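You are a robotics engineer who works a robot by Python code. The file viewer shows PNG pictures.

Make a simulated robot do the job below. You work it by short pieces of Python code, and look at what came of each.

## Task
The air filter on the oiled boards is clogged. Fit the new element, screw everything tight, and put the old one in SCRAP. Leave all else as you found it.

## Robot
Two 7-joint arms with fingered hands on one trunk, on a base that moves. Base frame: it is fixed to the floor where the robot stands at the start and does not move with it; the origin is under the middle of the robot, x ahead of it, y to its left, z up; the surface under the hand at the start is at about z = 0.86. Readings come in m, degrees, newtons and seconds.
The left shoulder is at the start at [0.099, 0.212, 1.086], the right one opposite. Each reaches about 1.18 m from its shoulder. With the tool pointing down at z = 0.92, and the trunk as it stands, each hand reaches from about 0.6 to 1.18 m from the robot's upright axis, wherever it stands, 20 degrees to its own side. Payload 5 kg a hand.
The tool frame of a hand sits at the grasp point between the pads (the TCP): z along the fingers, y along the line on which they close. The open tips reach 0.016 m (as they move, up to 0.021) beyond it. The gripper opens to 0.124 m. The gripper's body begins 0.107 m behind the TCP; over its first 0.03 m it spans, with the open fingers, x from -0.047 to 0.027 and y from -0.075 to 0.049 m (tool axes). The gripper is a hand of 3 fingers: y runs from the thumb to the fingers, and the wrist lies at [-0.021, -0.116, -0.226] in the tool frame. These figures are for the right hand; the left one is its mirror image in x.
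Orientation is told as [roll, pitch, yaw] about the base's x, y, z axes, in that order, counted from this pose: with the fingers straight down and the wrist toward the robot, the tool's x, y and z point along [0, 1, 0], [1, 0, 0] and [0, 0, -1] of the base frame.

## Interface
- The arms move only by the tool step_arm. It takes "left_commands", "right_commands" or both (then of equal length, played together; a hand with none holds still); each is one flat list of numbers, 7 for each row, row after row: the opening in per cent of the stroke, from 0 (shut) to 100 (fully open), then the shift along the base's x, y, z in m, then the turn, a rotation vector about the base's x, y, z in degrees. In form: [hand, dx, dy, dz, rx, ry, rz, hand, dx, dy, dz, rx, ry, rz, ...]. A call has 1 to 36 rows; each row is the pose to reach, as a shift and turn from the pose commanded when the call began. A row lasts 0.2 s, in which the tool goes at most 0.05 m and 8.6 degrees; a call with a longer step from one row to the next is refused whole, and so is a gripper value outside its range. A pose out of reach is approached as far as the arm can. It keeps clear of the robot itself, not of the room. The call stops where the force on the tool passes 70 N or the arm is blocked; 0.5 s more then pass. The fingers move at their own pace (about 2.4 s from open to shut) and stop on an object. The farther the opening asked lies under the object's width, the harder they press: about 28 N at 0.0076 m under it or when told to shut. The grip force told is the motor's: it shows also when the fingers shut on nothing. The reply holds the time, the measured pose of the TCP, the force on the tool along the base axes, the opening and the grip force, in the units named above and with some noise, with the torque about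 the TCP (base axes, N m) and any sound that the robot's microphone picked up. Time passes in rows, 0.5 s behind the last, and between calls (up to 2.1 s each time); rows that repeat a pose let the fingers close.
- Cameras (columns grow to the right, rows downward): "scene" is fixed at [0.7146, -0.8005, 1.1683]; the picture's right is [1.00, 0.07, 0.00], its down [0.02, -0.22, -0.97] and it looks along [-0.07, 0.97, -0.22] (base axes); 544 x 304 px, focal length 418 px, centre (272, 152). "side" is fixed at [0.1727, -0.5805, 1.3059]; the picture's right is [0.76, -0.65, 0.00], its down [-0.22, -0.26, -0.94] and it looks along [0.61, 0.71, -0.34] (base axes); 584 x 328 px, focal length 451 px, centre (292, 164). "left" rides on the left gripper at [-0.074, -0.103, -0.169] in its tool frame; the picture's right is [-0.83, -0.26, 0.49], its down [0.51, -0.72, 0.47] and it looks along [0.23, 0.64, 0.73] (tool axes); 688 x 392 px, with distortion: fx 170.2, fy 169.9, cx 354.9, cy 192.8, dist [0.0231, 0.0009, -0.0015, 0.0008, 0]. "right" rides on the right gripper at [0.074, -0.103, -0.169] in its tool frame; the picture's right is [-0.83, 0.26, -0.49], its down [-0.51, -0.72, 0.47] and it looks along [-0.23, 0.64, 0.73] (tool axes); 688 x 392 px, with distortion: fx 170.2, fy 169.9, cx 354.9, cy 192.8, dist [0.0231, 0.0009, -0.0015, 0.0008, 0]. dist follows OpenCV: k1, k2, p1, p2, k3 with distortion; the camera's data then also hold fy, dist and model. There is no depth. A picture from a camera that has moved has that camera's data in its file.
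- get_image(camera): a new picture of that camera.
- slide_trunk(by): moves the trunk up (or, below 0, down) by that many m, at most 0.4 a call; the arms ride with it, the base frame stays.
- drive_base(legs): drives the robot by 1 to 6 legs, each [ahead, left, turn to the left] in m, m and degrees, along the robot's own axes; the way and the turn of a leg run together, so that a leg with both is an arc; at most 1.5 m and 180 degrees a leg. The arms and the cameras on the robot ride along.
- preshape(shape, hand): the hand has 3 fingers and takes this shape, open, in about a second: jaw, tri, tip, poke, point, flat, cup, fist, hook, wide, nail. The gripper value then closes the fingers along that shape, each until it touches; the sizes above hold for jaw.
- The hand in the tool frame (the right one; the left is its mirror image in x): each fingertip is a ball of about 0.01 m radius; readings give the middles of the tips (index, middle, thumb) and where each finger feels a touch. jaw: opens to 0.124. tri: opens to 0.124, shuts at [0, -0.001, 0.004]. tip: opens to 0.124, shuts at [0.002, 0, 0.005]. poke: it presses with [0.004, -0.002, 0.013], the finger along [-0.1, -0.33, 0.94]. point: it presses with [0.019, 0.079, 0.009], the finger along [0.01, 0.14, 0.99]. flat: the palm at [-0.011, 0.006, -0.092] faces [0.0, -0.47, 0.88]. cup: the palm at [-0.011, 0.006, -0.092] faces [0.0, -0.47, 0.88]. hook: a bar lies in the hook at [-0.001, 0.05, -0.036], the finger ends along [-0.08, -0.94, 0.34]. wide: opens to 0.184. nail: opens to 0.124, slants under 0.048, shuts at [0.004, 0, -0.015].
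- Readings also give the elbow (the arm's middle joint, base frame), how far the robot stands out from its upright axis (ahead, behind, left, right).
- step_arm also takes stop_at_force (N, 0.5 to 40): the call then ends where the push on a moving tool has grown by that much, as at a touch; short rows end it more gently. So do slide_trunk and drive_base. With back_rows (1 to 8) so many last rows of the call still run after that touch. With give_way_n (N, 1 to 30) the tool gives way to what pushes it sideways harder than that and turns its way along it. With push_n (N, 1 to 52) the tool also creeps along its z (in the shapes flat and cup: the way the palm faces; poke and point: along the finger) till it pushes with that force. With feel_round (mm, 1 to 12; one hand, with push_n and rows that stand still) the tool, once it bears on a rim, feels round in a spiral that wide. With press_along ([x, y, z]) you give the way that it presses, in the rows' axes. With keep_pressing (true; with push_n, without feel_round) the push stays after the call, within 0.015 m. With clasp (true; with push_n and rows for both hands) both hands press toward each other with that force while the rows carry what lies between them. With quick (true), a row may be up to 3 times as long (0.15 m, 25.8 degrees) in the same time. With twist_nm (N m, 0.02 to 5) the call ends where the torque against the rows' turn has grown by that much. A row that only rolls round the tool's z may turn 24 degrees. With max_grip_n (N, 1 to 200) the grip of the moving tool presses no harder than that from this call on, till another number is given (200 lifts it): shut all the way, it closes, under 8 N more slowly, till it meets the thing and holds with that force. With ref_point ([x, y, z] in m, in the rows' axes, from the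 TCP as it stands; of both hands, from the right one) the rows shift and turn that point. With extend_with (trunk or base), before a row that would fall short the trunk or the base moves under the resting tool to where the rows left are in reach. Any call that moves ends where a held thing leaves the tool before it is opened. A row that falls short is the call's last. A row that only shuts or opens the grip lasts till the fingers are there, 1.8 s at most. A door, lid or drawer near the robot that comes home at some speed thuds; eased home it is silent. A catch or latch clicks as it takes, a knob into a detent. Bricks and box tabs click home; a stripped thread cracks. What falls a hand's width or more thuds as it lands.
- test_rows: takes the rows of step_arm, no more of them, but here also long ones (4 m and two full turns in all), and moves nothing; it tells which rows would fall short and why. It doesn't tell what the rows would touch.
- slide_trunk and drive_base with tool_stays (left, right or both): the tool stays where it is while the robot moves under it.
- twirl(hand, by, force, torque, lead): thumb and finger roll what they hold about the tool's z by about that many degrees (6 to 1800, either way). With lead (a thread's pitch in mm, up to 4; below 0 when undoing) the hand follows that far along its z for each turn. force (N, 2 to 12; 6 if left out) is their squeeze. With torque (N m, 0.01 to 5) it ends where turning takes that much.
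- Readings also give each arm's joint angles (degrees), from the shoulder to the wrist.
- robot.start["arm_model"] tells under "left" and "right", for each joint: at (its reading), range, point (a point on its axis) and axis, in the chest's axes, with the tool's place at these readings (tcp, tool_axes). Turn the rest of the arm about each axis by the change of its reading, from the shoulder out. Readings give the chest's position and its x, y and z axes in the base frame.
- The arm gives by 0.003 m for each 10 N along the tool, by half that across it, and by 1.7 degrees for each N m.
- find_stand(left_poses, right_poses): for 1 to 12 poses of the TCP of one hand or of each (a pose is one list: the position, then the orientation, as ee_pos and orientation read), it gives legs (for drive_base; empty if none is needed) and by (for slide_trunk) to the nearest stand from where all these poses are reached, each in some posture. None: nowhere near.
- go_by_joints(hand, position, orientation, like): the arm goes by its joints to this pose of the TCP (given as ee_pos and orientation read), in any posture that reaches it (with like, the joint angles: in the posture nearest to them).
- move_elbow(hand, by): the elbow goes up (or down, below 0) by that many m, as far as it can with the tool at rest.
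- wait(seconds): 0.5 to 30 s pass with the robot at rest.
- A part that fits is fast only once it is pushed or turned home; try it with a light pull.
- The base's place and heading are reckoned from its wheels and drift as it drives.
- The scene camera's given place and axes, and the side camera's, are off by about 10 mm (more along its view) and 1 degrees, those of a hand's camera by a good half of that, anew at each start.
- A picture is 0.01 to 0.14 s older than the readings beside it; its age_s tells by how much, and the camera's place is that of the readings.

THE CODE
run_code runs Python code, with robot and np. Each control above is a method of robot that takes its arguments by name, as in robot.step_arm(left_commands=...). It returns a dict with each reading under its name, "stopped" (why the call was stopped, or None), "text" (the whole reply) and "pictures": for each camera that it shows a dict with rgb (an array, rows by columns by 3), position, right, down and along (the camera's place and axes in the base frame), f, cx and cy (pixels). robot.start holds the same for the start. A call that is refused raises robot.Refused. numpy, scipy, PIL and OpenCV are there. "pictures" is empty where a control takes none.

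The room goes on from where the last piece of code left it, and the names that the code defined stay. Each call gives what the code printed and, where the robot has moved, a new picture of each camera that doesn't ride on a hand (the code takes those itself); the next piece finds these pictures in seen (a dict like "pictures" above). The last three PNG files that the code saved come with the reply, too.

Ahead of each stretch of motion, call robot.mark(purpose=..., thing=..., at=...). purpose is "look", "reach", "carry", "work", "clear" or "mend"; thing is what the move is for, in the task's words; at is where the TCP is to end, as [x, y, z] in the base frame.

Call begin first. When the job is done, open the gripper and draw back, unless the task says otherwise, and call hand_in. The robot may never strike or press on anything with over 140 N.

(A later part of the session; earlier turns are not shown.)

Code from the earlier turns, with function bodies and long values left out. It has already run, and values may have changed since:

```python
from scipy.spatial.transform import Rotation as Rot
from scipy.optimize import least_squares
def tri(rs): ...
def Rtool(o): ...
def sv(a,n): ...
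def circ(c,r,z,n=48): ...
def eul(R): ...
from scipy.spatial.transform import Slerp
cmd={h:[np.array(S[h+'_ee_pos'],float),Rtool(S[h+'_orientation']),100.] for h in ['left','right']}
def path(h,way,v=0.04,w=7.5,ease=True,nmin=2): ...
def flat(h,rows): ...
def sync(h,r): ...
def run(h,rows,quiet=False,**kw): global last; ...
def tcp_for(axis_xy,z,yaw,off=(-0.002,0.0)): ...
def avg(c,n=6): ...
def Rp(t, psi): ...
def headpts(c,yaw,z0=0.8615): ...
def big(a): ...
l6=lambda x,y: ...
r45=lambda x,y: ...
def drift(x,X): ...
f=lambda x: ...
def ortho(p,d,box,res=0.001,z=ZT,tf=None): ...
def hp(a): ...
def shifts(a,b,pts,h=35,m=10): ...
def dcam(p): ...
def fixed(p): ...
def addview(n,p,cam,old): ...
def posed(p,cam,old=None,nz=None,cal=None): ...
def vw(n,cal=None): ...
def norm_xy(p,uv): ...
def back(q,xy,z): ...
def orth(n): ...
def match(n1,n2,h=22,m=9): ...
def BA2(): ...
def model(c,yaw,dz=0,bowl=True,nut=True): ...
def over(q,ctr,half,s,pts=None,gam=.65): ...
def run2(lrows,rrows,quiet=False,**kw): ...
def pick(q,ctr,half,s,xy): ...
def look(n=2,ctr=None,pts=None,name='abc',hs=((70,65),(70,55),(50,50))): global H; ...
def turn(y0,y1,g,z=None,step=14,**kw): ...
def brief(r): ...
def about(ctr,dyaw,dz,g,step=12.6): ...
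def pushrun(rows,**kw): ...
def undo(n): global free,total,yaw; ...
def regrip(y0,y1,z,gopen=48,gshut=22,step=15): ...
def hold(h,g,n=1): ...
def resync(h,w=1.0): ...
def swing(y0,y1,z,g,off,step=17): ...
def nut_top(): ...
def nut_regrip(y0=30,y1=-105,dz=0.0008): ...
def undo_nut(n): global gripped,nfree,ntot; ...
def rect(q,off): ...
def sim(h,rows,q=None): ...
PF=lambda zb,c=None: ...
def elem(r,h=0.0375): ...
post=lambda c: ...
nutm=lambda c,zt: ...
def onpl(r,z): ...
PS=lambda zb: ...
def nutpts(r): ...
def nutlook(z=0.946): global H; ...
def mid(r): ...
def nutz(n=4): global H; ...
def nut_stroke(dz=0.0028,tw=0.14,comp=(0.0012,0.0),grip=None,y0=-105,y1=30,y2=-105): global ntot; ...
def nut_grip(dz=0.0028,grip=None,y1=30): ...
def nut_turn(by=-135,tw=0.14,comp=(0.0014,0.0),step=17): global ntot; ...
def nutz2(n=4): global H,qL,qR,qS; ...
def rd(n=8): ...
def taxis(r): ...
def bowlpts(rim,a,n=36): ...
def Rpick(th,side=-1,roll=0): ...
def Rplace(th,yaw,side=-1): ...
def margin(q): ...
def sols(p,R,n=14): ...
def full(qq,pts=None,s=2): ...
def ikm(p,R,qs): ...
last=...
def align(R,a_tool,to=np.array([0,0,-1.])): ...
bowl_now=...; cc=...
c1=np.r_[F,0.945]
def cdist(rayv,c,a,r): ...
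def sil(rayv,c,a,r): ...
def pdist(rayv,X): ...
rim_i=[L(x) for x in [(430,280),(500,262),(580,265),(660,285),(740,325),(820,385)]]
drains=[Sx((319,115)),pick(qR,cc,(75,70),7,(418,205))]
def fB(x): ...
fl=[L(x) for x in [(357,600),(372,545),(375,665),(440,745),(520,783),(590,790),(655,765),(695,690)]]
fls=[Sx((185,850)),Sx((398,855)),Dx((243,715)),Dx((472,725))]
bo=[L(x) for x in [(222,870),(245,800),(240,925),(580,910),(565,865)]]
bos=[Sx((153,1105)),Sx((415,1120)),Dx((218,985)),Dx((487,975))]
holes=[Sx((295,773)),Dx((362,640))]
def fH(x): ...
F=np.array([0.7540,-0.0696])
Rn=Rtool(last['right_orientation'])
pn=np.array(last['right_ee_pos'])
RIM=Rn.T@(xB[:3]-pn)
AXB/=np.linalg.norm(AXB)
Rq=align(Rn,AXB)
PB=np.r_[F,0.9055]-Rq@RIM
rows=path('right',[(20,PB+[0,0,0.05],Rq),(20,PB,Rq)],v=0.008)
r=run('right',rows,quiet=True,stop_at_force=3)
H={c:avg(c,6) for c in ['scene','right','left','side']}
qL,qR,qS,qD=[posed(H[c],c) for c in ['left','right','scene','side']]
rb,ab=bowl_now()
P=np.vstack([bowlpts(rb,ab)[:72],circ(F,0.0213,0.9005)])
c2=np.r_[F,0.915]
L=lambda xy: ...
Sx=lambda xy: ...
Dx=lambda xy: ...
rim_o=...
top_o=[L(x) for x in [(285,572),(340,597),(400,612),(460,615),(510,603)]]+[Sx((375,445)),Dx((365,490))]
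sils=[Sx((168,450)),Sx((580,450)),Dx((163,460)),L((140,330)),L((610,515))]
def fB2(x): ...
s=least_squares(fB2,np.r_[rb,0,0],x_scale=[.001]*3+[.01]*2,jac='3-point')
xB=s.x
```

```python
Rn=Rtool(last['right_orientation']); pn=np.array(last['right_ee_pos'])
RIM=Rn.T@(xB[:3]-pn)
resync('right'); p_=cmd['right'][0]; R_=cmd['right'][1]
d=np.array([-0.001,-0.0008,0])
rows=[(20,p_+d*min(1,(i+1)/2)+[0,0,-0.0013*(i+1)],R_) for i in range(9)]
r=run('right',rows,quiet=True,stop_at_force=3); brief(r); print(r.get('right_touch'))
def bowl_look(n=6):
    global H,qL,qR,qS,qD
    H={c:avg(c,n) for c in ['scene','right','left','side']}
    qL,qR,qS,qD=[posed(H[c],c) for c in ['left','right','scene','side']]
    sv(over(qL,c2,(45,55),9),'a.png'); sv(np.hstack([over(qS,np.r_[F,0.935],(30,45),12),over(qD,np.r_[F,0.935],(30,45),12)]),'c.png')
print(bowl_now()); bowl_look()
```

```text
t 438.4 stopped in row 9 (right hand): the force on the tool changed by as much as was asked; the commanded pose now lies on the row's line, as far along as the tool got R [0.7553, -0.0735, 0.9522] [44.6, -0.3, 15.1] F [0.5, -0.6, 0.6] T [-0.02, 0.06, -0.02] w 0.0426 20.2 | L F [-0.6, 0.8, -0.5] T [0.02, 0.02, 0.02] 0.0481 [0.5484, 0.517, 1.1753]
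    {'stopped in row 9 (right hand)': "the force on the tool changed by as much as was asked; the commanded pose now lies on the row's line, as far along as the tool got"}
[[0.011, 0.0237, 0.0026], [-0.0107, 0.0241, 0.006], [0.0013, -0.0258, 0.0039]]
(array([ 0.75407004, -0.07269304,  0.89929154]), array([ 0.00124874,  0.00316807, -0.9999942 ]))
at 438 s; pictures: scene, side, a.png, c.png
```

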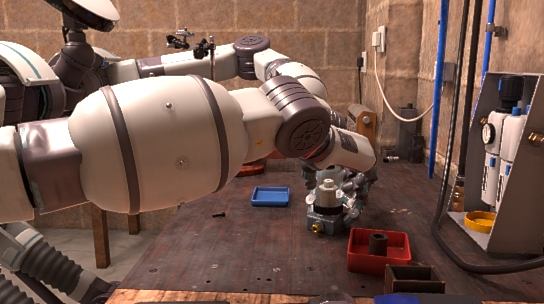

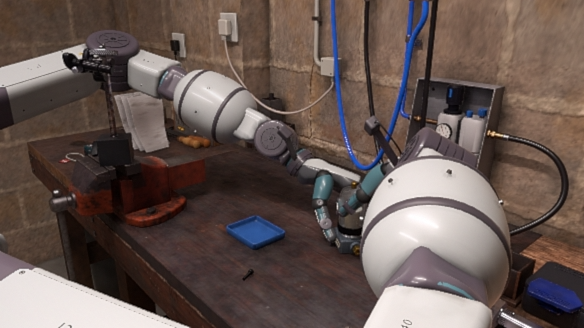

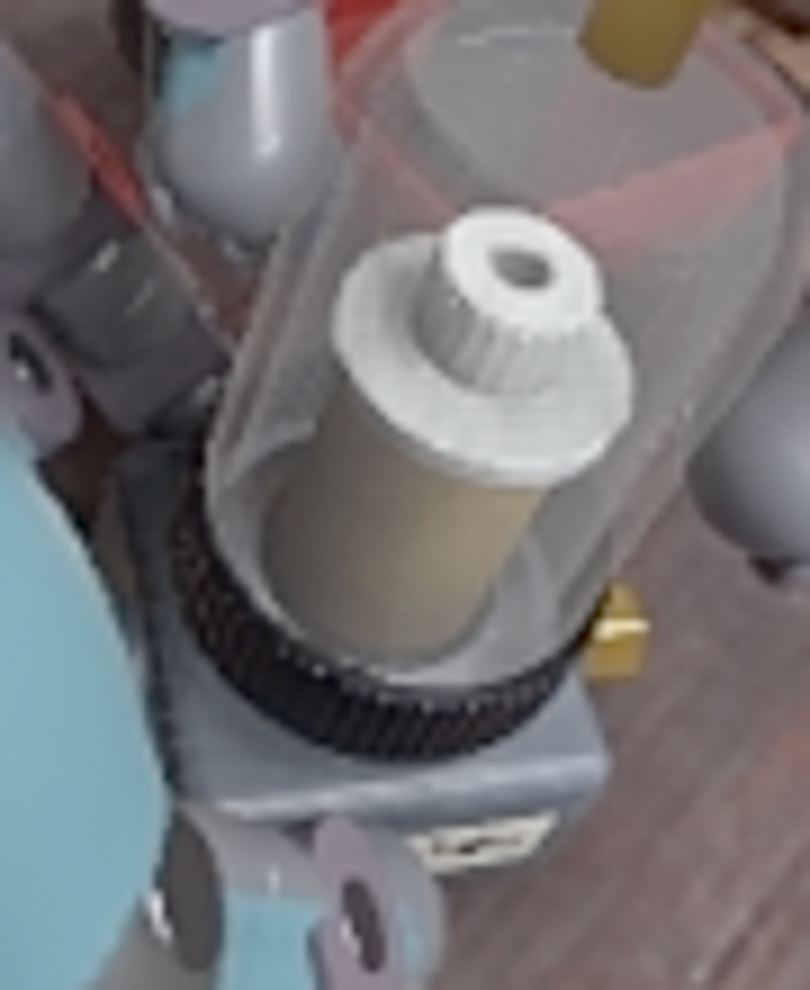

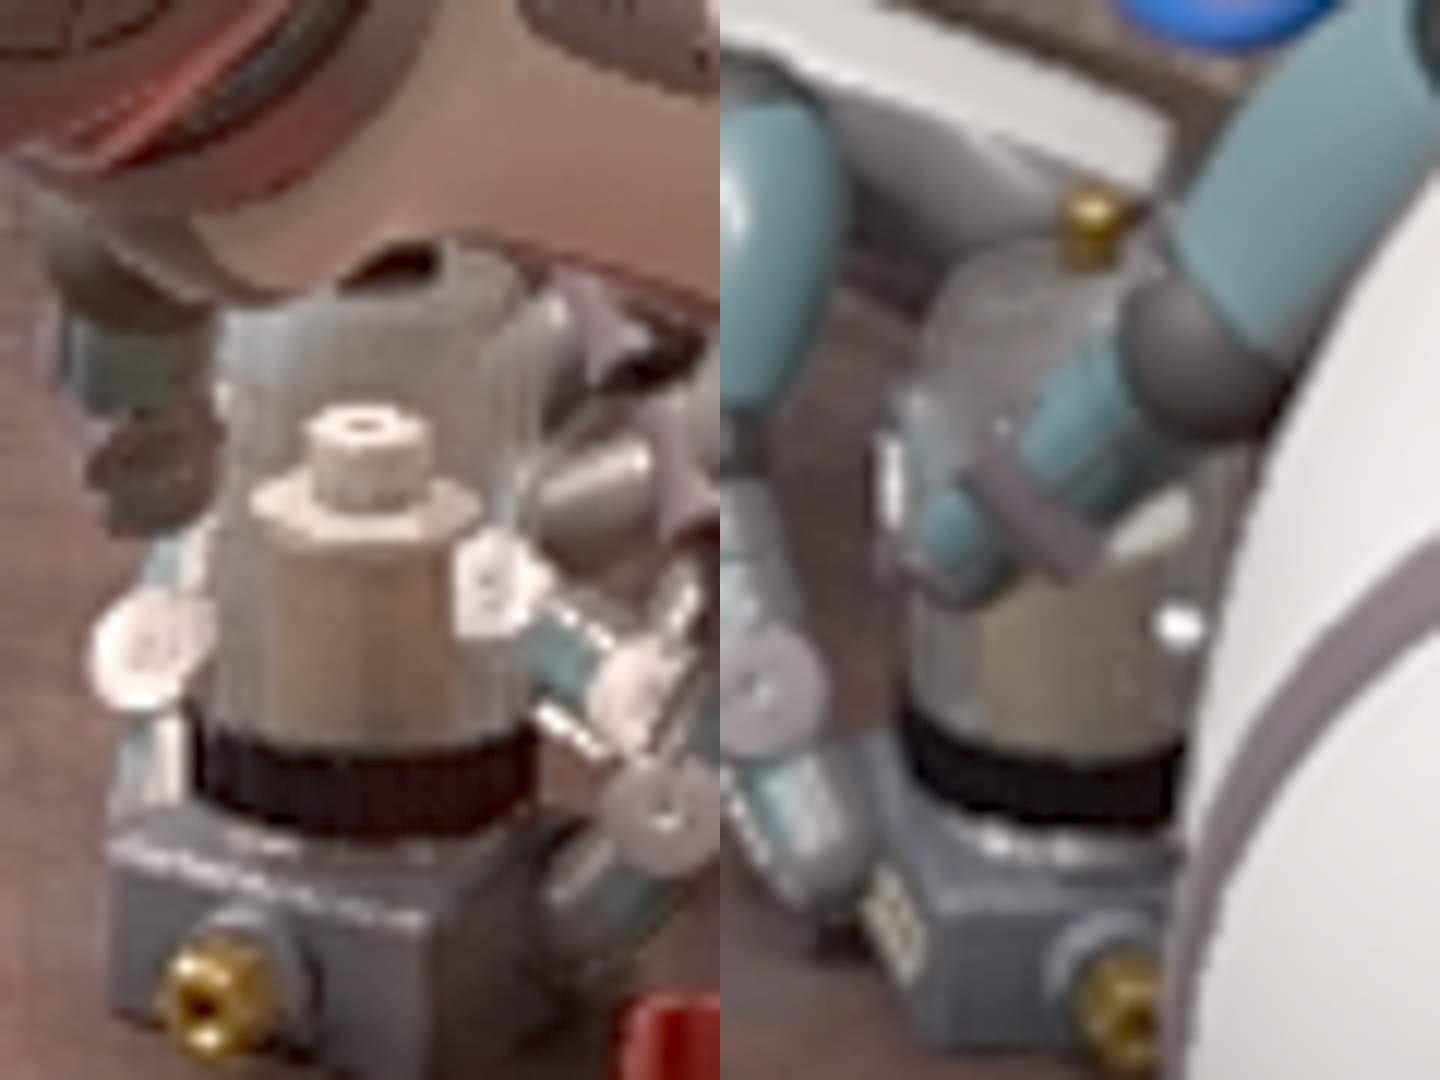

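```python
c3=np.r_[F,0.935]
L=lambda xy:pick(qL,c2,(45,55),9,xy); Sx=lambda xy:pick(qS,c3,(30,45),12,xy); Dx=lambda xy:pick(qD,c3,(30,45),12,(xy[0]-720,xy[1]))
rim_o=[L(x) for x in [(170,560),(185,620),(230,680),(300,730),(360,753),(420,762),(490,743),(545,700)]]+[Sx((365,838)),Dx((1080,835))]
top_o=[L(x) for x in [(320,668),(375,692),(430,705),(480,703),(520,690)]]+[Sx((365,745)),Dx((1075,757))]
sils=[Sx((187,750)),Sx((540,760)),Dx((900,740)),L((195,450)),L((600,605))]
dr=[Dx((1092,205))]
def fB3(x):
    c=x[:3]; a=np.r_[x[3:5],-1.]; a/=np.linalg.norm(a); ro,h=0.027,0.0136
    res=[cdist(r_,c,a,ro) for r_ in rim_o]+[cdist(r_,c-a*h,a,ro) for r_ in top_o]+[sil(r_,c,a,ro) for r_ in sils]
    for r_ in dr: res+=list(pdist(r_,c-a*0.095))
    res+=list(pdist(L((638,50)),c-a*0.084))
    return np.array(res)*1000
s=least_squares(fB3,np.r_[F,0.899,0,0],x_scale=[.001]*3+[.01]*2,jac='3-point'); print(s.x.round(4),np.round(s.fun,1)); xB=s.x
print(tri([L((522,266)),Sx((365,425))]))
sync('right',last)
rows=about(F,-70,0,20,step=7)
t=robot.test_rows(right_commands=flat('right',rows)); print(t['text'][:200])
_=sim('right',rows[1::2])
```

```text
[ 7.544e-01 -7.050e-02  8.993e-01  2.040e-02 -2.000e-04] [-0.2  0.1 -0.2 -0.3 -0.2  0.2  0.   0.2  0.2  0.2 -0.1 -0.   0.2  0.2
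 -0.1 -0.6  0.3 -0.5 -0.1  0.9 -0.4 -1.2  0.6 -0.2  0.9 -0.6  0.2 -0.7]
(array([ 0.75364725, -0.07054102,  0.95475577]), [0.4, 0.4])
every row is in reach
right fingertips at the last pose, as now bent (base frame): [[0.777, -0.088, 0.956], [0.763, -0.098, 0.939], [0.732, -0.041, 0.949]]
[ 0.754 -0.074  0.952] [113.  73. -73. 111.  96. -40.  49.] 0.0001 [ 0.27 -0.49  1.06] [ 0.64 -0.25  1.1 ] [0.399, 0.504]
[ 0.753 -0.074  0.952] [112.  74. -72. 119.  71. -42.  79.] 0.0001 [ 0.26 -0.5   1.06] [ 0.6  -0.22  1.1 ] [0.399, 0.459]
[ 0.752 -0.073  0.952] [110.  73. -70. 125.  52. -52. 104.] 0.0 [ 0.26 -0.49  1.05] [ 0.57 -0.18  1.1 ] [0.399, 0.411]
[ 0.751 -0.073  0.952] [110.  70. -70. 129.  41. -68. 122.] 0.0 [ 0.29 -0.48  1.04] [ 0.55 -0.13  1.1 ] [0.399, 0.362]
[ 0.751 -0.072  0.952] [111.  64. -71. 132.  34. -85. 135.] 0.0 [ 0.33 -0.46  1.03] [ 0.54 -0.08  1.1 ] [0.399, 0.315]
at 438 s; pictures: scene, side
```

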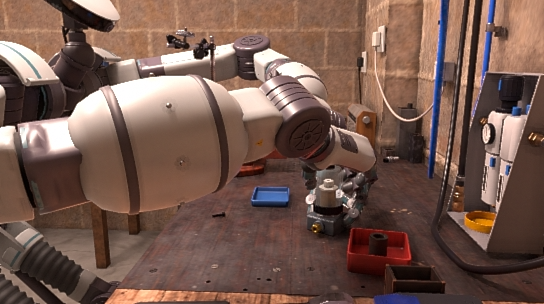

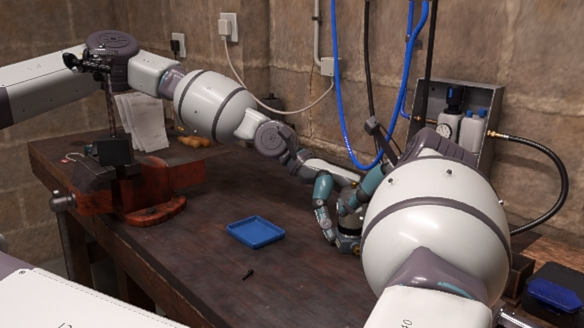

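```python
F=np.array([0.7540,-0.0707])
rows=about(F,-70,0,20,step=7)
robot.mark(purpose='work',thing='filter bowl: start it on the thread',at=[float(v) for v in rows[-1][1]])
r=pushrun(rows,push_n=3,press_along=[0,0,-1],twist_nm=0.35); brief(r); print(r.get('right_touch'),r['right_elbow'],r['right_joint angles'])
print(bowl_now()); bowl_look(4)
```

```text
t 440.9 None R [0.7506, -0.0724, 0.9516] [44.6, -0.2, -54.4] F [3.2, -0.1, 1.2] T [-0.01, 0.0, 0.01] w 0.0425 19.9 | L F [-1.9, 1.3, -1.3] T [0.0, -0.03, -0.05] 0.0481 [0.5484, 0.517, 1.1753]
[[0.0108, 0.0239, 0.0025], [-0.0105, 0.0245, 0.0053], [0.0007, -0.0263, 0.0034]] [0.3299, -0.4623, 1.0403] [112.1, 64.8, -72.4, 131.5, 34.6, -84.0, 135.0]
(array([ 0.75087136, -0.07089025,  0.89869332]), array([ 0.00238877,  0.00135895, -0.99999622]))
at 441 s; pictures: scene, side, a.png, c.png
```

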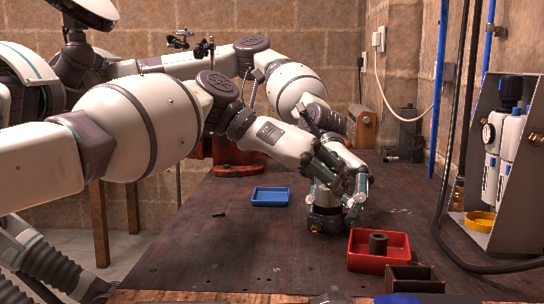

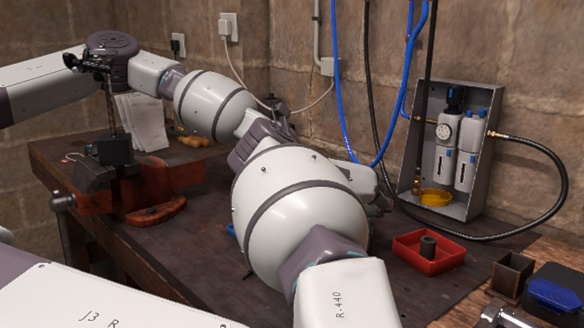

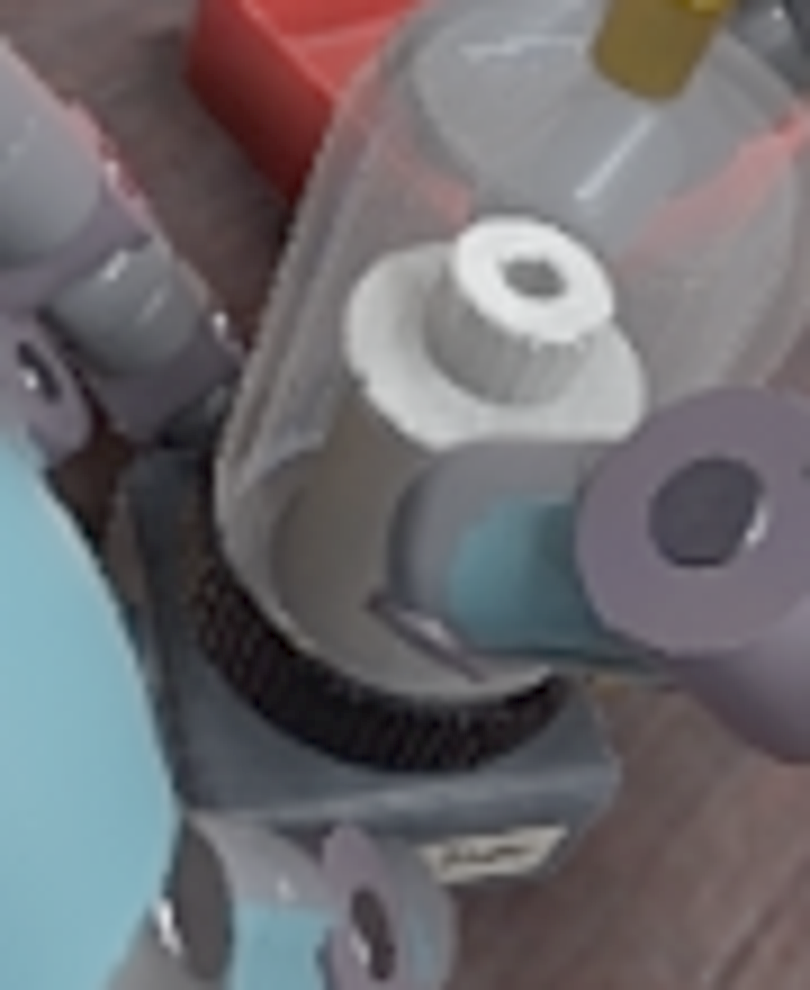

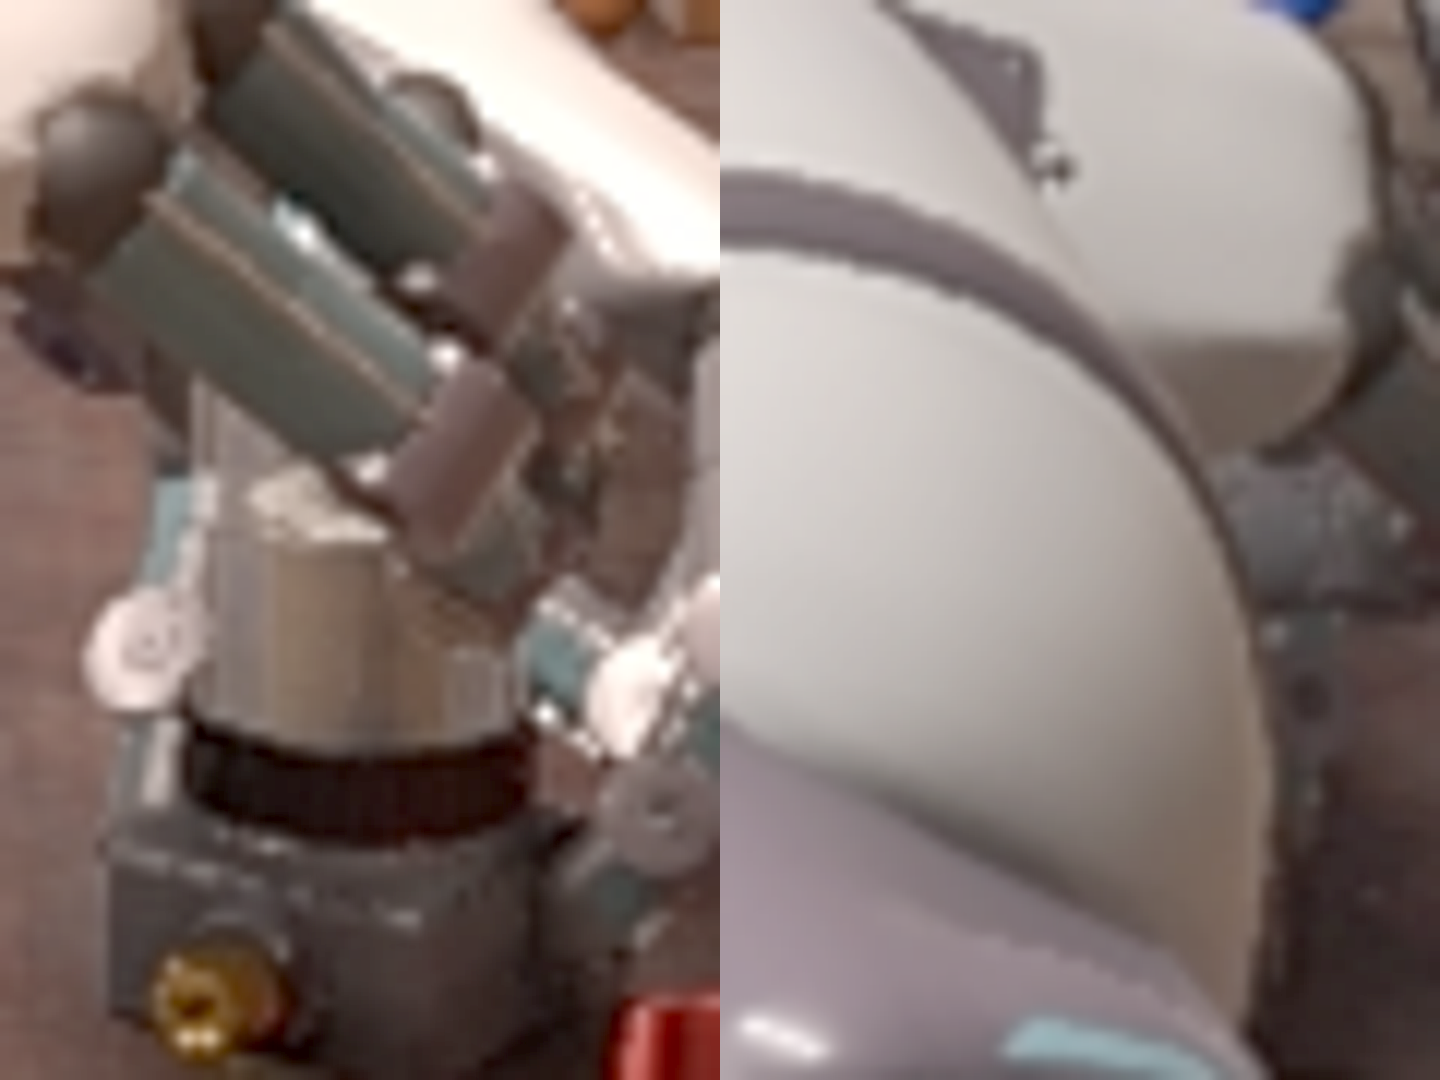

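```python
F=np.array([0.7537,-0.0703]); OFF=(0.0,-0.001)
zrim=0.8988; DZ=0.064
tgt=tcp_for(F,zrim+DZ,20,OFF); R20=Rtool([0,0,20])
robot.mark(purpose='work',thing='filter bowl: regrip from above and screw it down',at=[float(v) for v in tgt])
p_,R_,_=cmd['right']; sl=Slerp([0,1],Rot.from_matrix([R_,R20]))
mid_=np.r_[F,0.953]-sl(0.5).as_matrix()@np.array([0,-0.001,0.004])+[0,0,0.002]
rows=hold('right',52)+[(52,p,R) for g,p,R in path('right',[(52,mid_,sl(0.5).as_matrix()),(52,tgt,R20)],v=0.01,w=7.4)]
t=robot.test_rows(right_commands=flat('right',rows)); print(t['text'][:200],len(rows))
if 'every row' in t['text']:
    r=run('right',rows,quiet=True); brief(r); print(r.get('right_touch'),r['right_elbow'],r['right_joint angles'],r['right_fingertips'])
    bowl_look(5)
```

```text
every row is in reach
right fingertips at the last pose, as now bent (base frame): [[0.777, -0.046, 0.956], [0.787, -0.069, 0.956], [0.722, -0.08, 0.958]] 15
t 445.4 None R [0.7532, -0.0685, 0.9617] [-0.3, 0.1, 20.1] F [-0.2, -0.5, 0.7] T [0.04, -0.01, 0.01] w 0.0643 0.0 | L F [-0.3, 0.2, -1.0] T [-0.02, -0.06, -0.01] 0.0483 [0.5484, 0.517, 1.1753]
None [0.3591, -0.4483, 1.0958] [126.1, 61.3, -77.3, 113.1, 74.9, -70.5, 33.6] [[0.0124, 0.0414, 0.0048], [-0.0118, 0.0424, 0.0058], [0.0001, -0.0433, 0.0042]]
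at 445 s; pictures: scene, side, a.png, c.png
```

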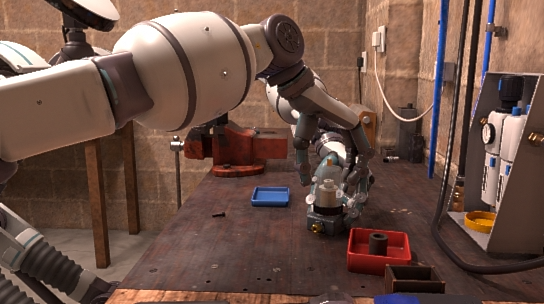

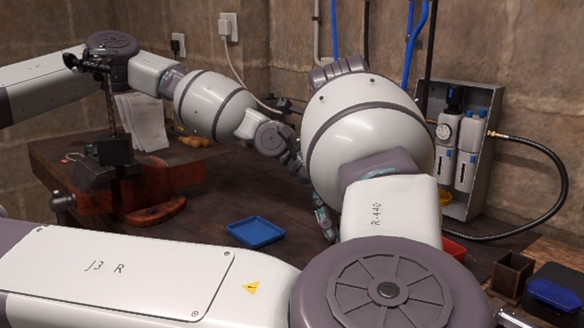

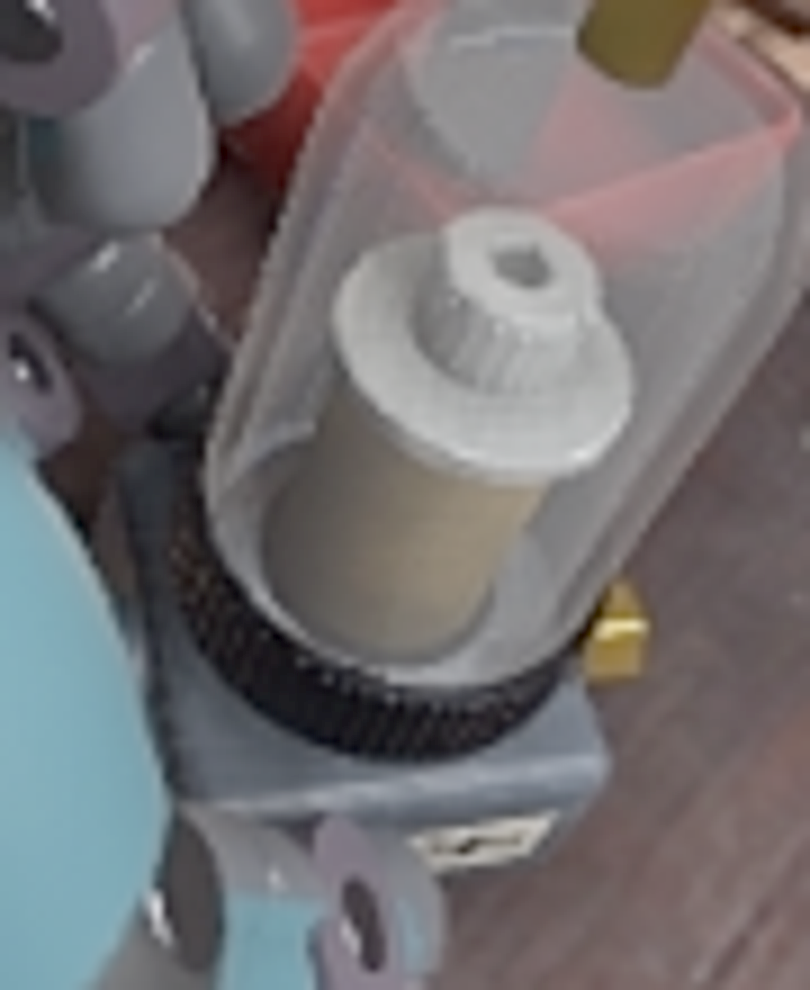

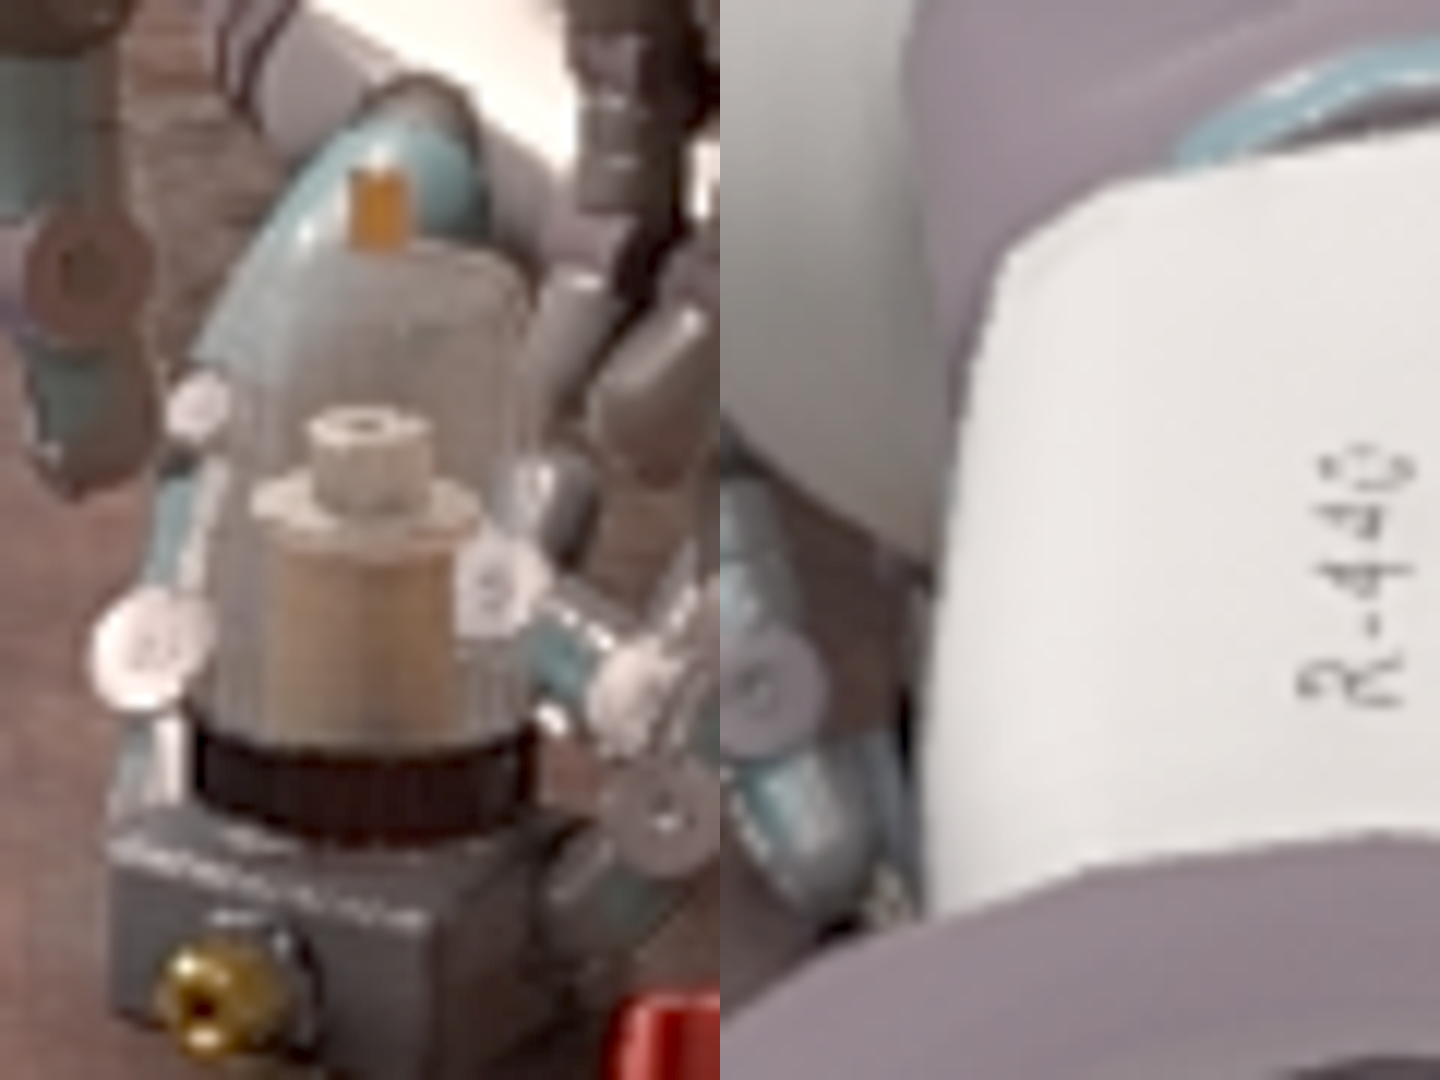

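```python
def bowl_turn(by=-88,tw=0.35,push=None,step=12.6):
    global zrim
    y1=last['right_orientation'][2]
    if push: r=pushrun(about(F,by,0,22,step=step),push_n=push,twist_nm=tw)
    else: r=run('right',about(F,by,by/360*0.002,22,step=step),quiet=True,twist_nm=tw)
    brief(r); zrim-=(y1-r['right_orientation'][2])/360*0.002; return r
def bowl_grip(y1=20,go_=50,shut=True):
    y0=eul(cmd['right'][1])[2]
    rows=hold('right',go_)+swing(y0,y1,zrim+DZ,go_,OFF,step=15)
    if shut: rows+=[(22,rows[-1][1],rows[-1][2])]
    r=run('right',rows,quiet=True); brief(r); return r
r=run('right',hold('right',22),quiet=True,max_grip_n=22); brief(r); print(r.get('right_touch'))
r=bowl_turn(push=3)
for i in range(2):
    if r['stopped']: break
    r=bowl_grip(); r=bowl_turn(push=3 if i==0 else None)
print(zrim,r['right_joint angles'],r['right_elbow']); bowl_look(4)
```

```text
t 446.6 None R [0.7533, -0.0689, 0.9608] [-0.2, 0.2, 20.1] F [-0.8, 0.6, -0.5] T [-0.01, -0.05, 0.01] w 0.0419 21.7 | L F [-1.1, 0.1, -1.2] T [-0.03, 0.01, 0.0] 0.048 [0.5484, 0.517, 1.1753]
[[0.0092, 0.0222, 0.0048], [-0.01, 0.0241, 0.0051], [-0.0012, -0.0259, 0.0031]]
t 448.5 None R [0.7543, -0.0691, 0.9602] [0.3, -0.1, -68.0] F [4.0, 0.2, 3.5] T [-0.03, -0.01, 0.05] w 0.0401 22.0 | L F [-1.6, 1.3, 0.1] T [0.06, -0.01, -0.13] 0.048 [0.5484, 0.517, 1.1753]
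t 453.5 None R [0.7526, -0.068, 0.9598] [-0.1, 0.2, 20.1] F [0.1, -0.1, 0.5] T [0.07, -0.05, -0.02] w 0.0412 21.7 | L F [-0.2, -0.2, -0.2] T [-0.02, 0.0, -0.05] 0.048 [0.5489, 0.517, 1.1746]
t 455.5 None R [0.7542, -0.0702, 0.9597] [0.3, -0.1, -68.0] F [4.6, -0.2, 3.6] T [0.0, -0.04, 0.06] w 0.0402 22.0 | L F [-2.0, 0.5, -0.8] T [-0.01, -0.16, -0.03] 0.048 [0.5512, 0.5157, 1.1765]
t 460.5 None R [0.7552, -0.0692, 0.961] [-0.3, 0.0, 20.0] F [-0.2, -0.5, -1.0] T [-0.04, -0.01, 0.02] w 0.0403 22.0 | L F [-0.4, -0.1, -1.7] T [-0.04, -0.03, 0.0] 0.048 [0.5512, 0.5157, 1.1765]
t 462.4 None R [0.7548, -0.0701, 0.9603] [0.2, 0.1, -67.8] F [3.0, -0.6, -0.1] T [-0.02, -0.03, 0.03] w 0.0394 22.4 | L F [-2.1, 0.8, 0.3] T [0.0, 0.01, -0.11] 0.048 [0.5474, 0.5157, 1.1756]
0.8973333333333334 [146.7, 42.8, -104.7, 107.3, 75.0, -108.4, 126.1] [0.4525, -0.3453, 1.2126]
at 462 s; pictures: scene, side, a.png, c.png
```

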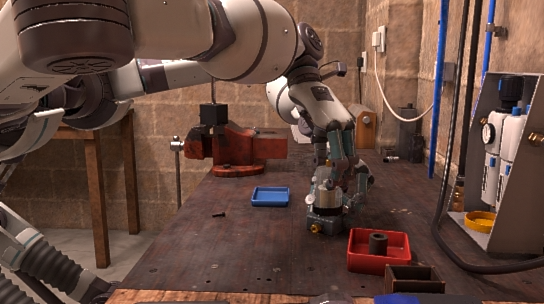

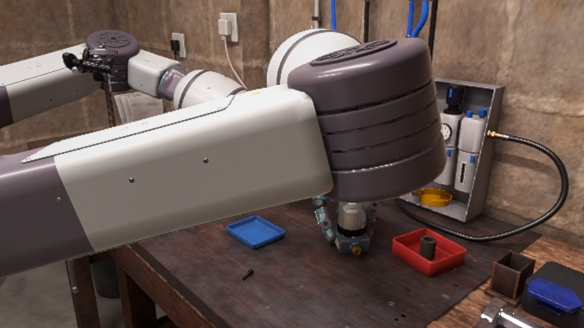

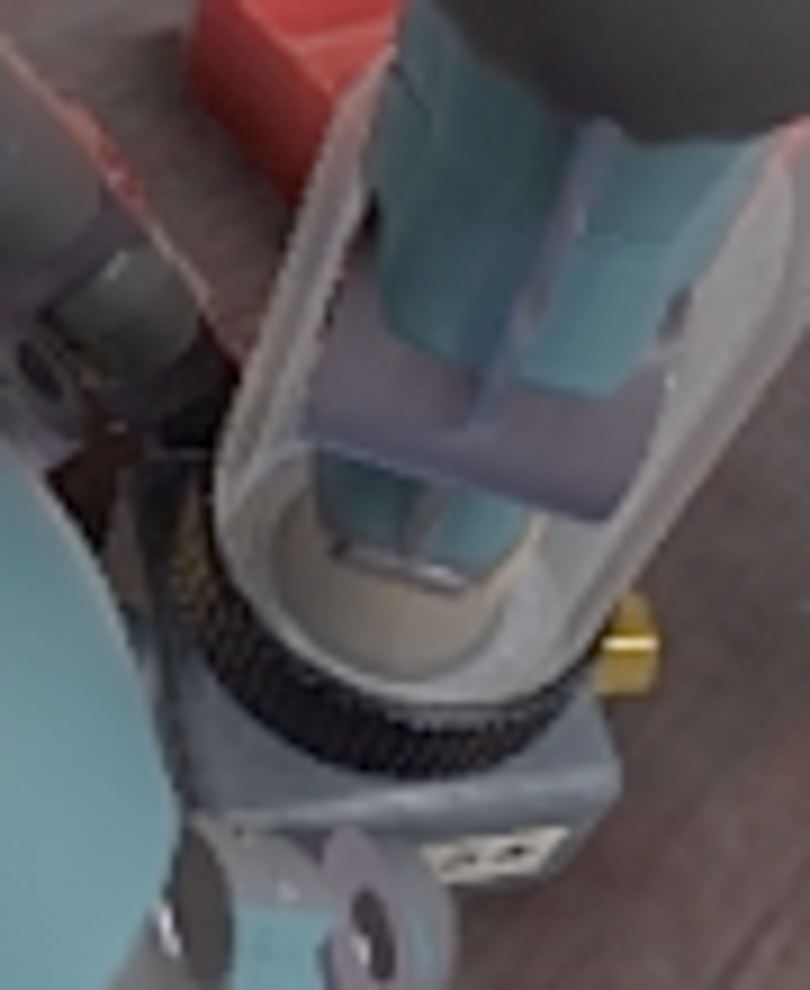

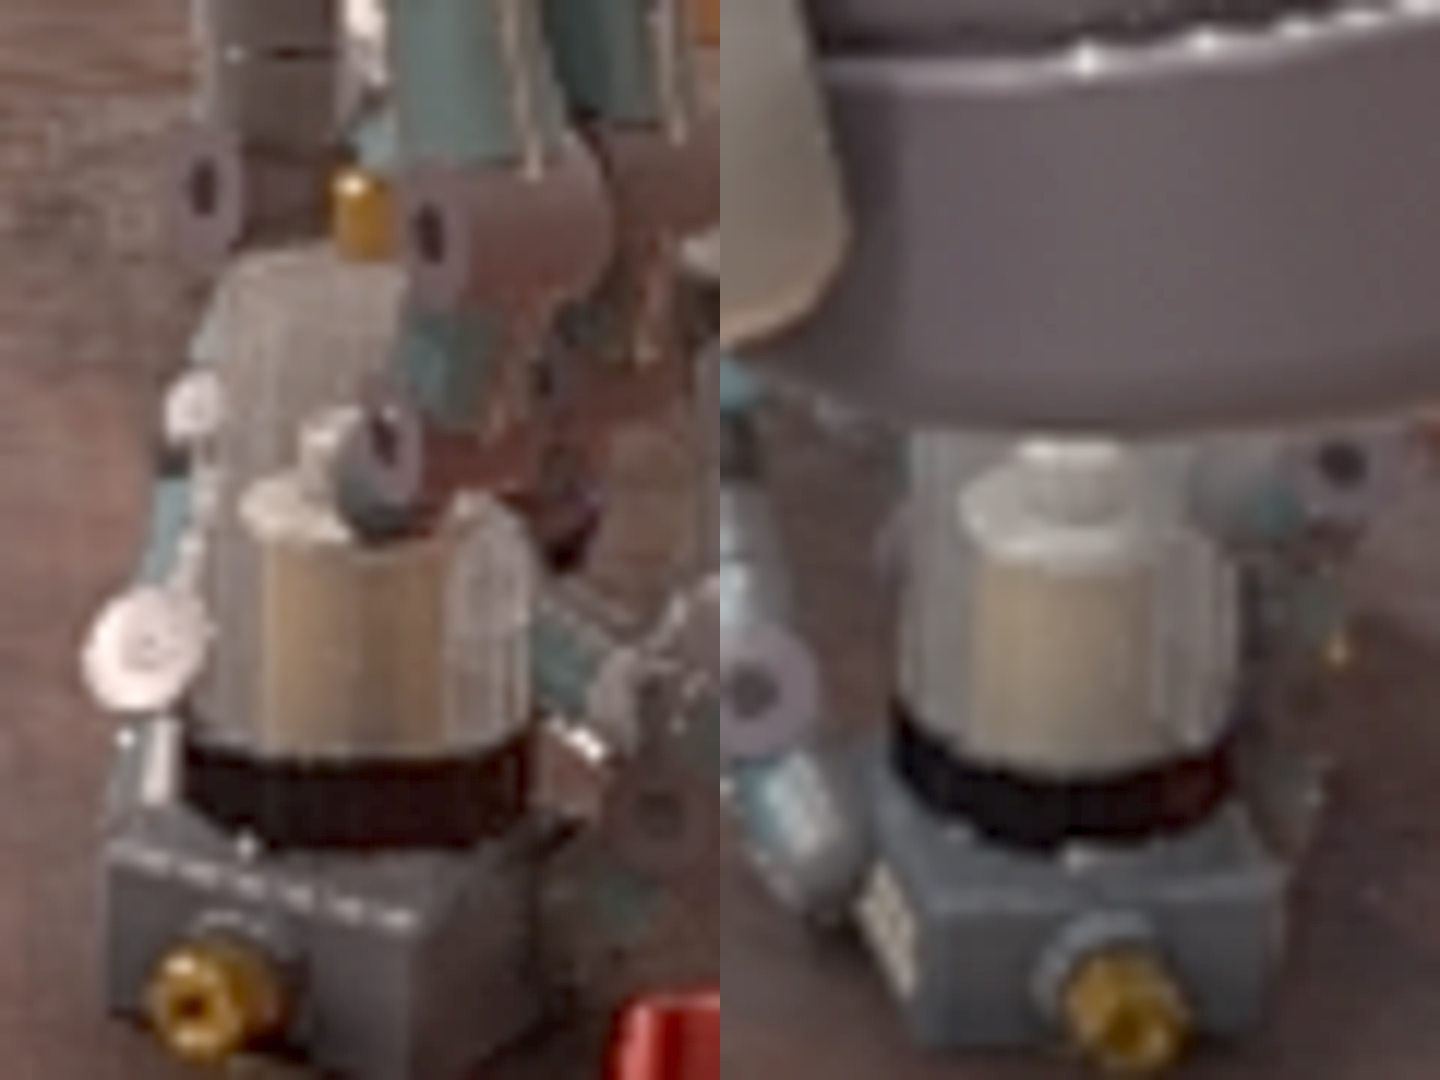

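```python
def bowl_turn(by=-88,tw=0.35,step=12.6,comp=(0.0018,-0.0004)):
    global zrim
    y1=last['right_orientation'][2]
    rows=about(F,by,by/360*0.002,22,step=step); n=len(rows)
    rows=[(g,p+np.r_[comp,0]*(i+1)/n*abs(by)/88,R) for i,(g,p,R) in enumerate(rows)]
    r=run('right',rows,quiet=True,twist_nm=tw)
    brief(r); zrim-=(y1-r['right_orientation'][2])/360*0.002; return r
robot.mark(purpose='work',thing='filter bowl: screw it down',at=[0.754,-0.070,0.958])
for i in range(5):
    r=bowl_grip(go_=48); r=bowl_turn()
    if r['stopped']: break
print(zrim,r['right_joint angles'],r['right_elbow'],r['left_elbow']); bowl_look(4)
```

```text
t 466.6 None R [0.7539, -0.0681, 0.9601] [-0.1, 0.3, 20.1] F [-2.1, -0.9, 0.2] T [0.0, -0.01, 0.01] w 0.0423 21.7 | L F [0.4, 0.0, -0.9] T [-0.02, -0.04, -0.01] 0.048 [0.5493, 0.5183, 1.1763]
t 468.4 None R [0.7558, -0.0691, 0.9604] [-0.2, -0.1, -68.1] F [0.5, 1.1, 0.7] T [-0.06, 0.0, 0.03] w 0.042 22.1 | L F [-1.3, -0.2, -1.2] T [-0.01, 0.0, -0.08] 0.048 [0.5501, 0.5146, 1.1781]
t 472.4 None R [0.7533, -0.0681, 0.9594] [-0.2, 0.2, 20.2] F [-2.3, -0.3, 0.6] T [0.02, 0.02, -0.02] w 0.0428 22.0 | L F [0.5, -0.4, -0.2] T [-0.02, 0.02, -0.02] 0.0481 [0.5524, 0.5165, 1.1737]
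t 474.3 None R [0.7552, -0.0699, 0.9576] [0.0, 0.2, -68.0] F [2.0, 0.3, 0.3] T [0.02, -0.03, 0.03] w 0.0418 21.8 | L F [-0.2, -0.1, -0.5] T [0.02, 0.0, -0.04] 0.0481 [0.5522, 0.5191, 1.1745]
t 478.5 None R [0.7527, -0.0681, 0.9587] [0.1, 0.1, 20.2] F [-1.0, -1.1, 0.0] T [-0.01, -0.01, -0.02] w 0.0416 22.4 | L F [1.2, -0.3, -0.8] T [-0.03, 0.0, -0.02] 0.0481 [0.5522, 0.5191, 1.1745]
t 480.4 None R [0.7548, -0.0697, 0.9591] [0.2, 0.1, -67.8] F [2.7, 0.1, -0.1] T [0.03, -0.02, 0.02] w 0.0416 21.9 | L F [-1.3, 0.1, 0.6] T [-0.01, 0.0, -0.04] 0.0481 [0.5522, 0.5191, 1.1745]
t 484.4 None R [0.7539, -0.0677, 0.9588] [0.0, -0.1, 20.1] F [-2.1, 0.0, -0.5] T [0.01, 0.04, 0.04] w 0.0428 22.2 | L F [2.0, 0.6, -0.5] T [-0.02, 0.01, 0.01] 0.0481 [0.5522, 0.5191, 1.1745]
t 486.2 None R [0.7564, -0.0691, 0.9577] [0.2, 0.2, -67.6] F [0.2, 1.2, -0.8] T [-0.03, -0.04, 0.04] w 0.0417 22.0 | L F [0.4, 0.8, -0.2] T [0.01, -0.04, -0.05] 0.0481 [0.5522, 0.5191, 1.1745]
t 490.4 None R [0.7538, -0.0682, 0.9584] [-0.4, 0.0, 19.8] F [-2.2, -0.8, -0.4] T [0.03, -0.06, 0.01] w 0.042 21.7 | L F [1.3, 0.1, -0.4] T [0.01, 0.01, -0.01] 0.0481 [0.5522, 0.5191, 1.1745]
t 492.2 None R [0.7558, -0.0706, 0.9592] [-0.3, 0.0, -67.8] F [-0.1, -0.2, 0.6] T [0.0, 0.01, 0.05] w 0.0419 22.2 | L F [-0.1, 0.7, -1.3] T [0.02, -0.01, -0.07] 0.0481 [0.5522, 0.5191, 1.1745]
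0.8948905555555557 [147.0, 42.5, -105.6, 107.0, 75.3, -107.9, 126.1] [0.4533, -0.342, 1.2171] [0.5522, 0.5191, 1.1745]
at 492 s; pictures: scene, side, a.png, c.png
```

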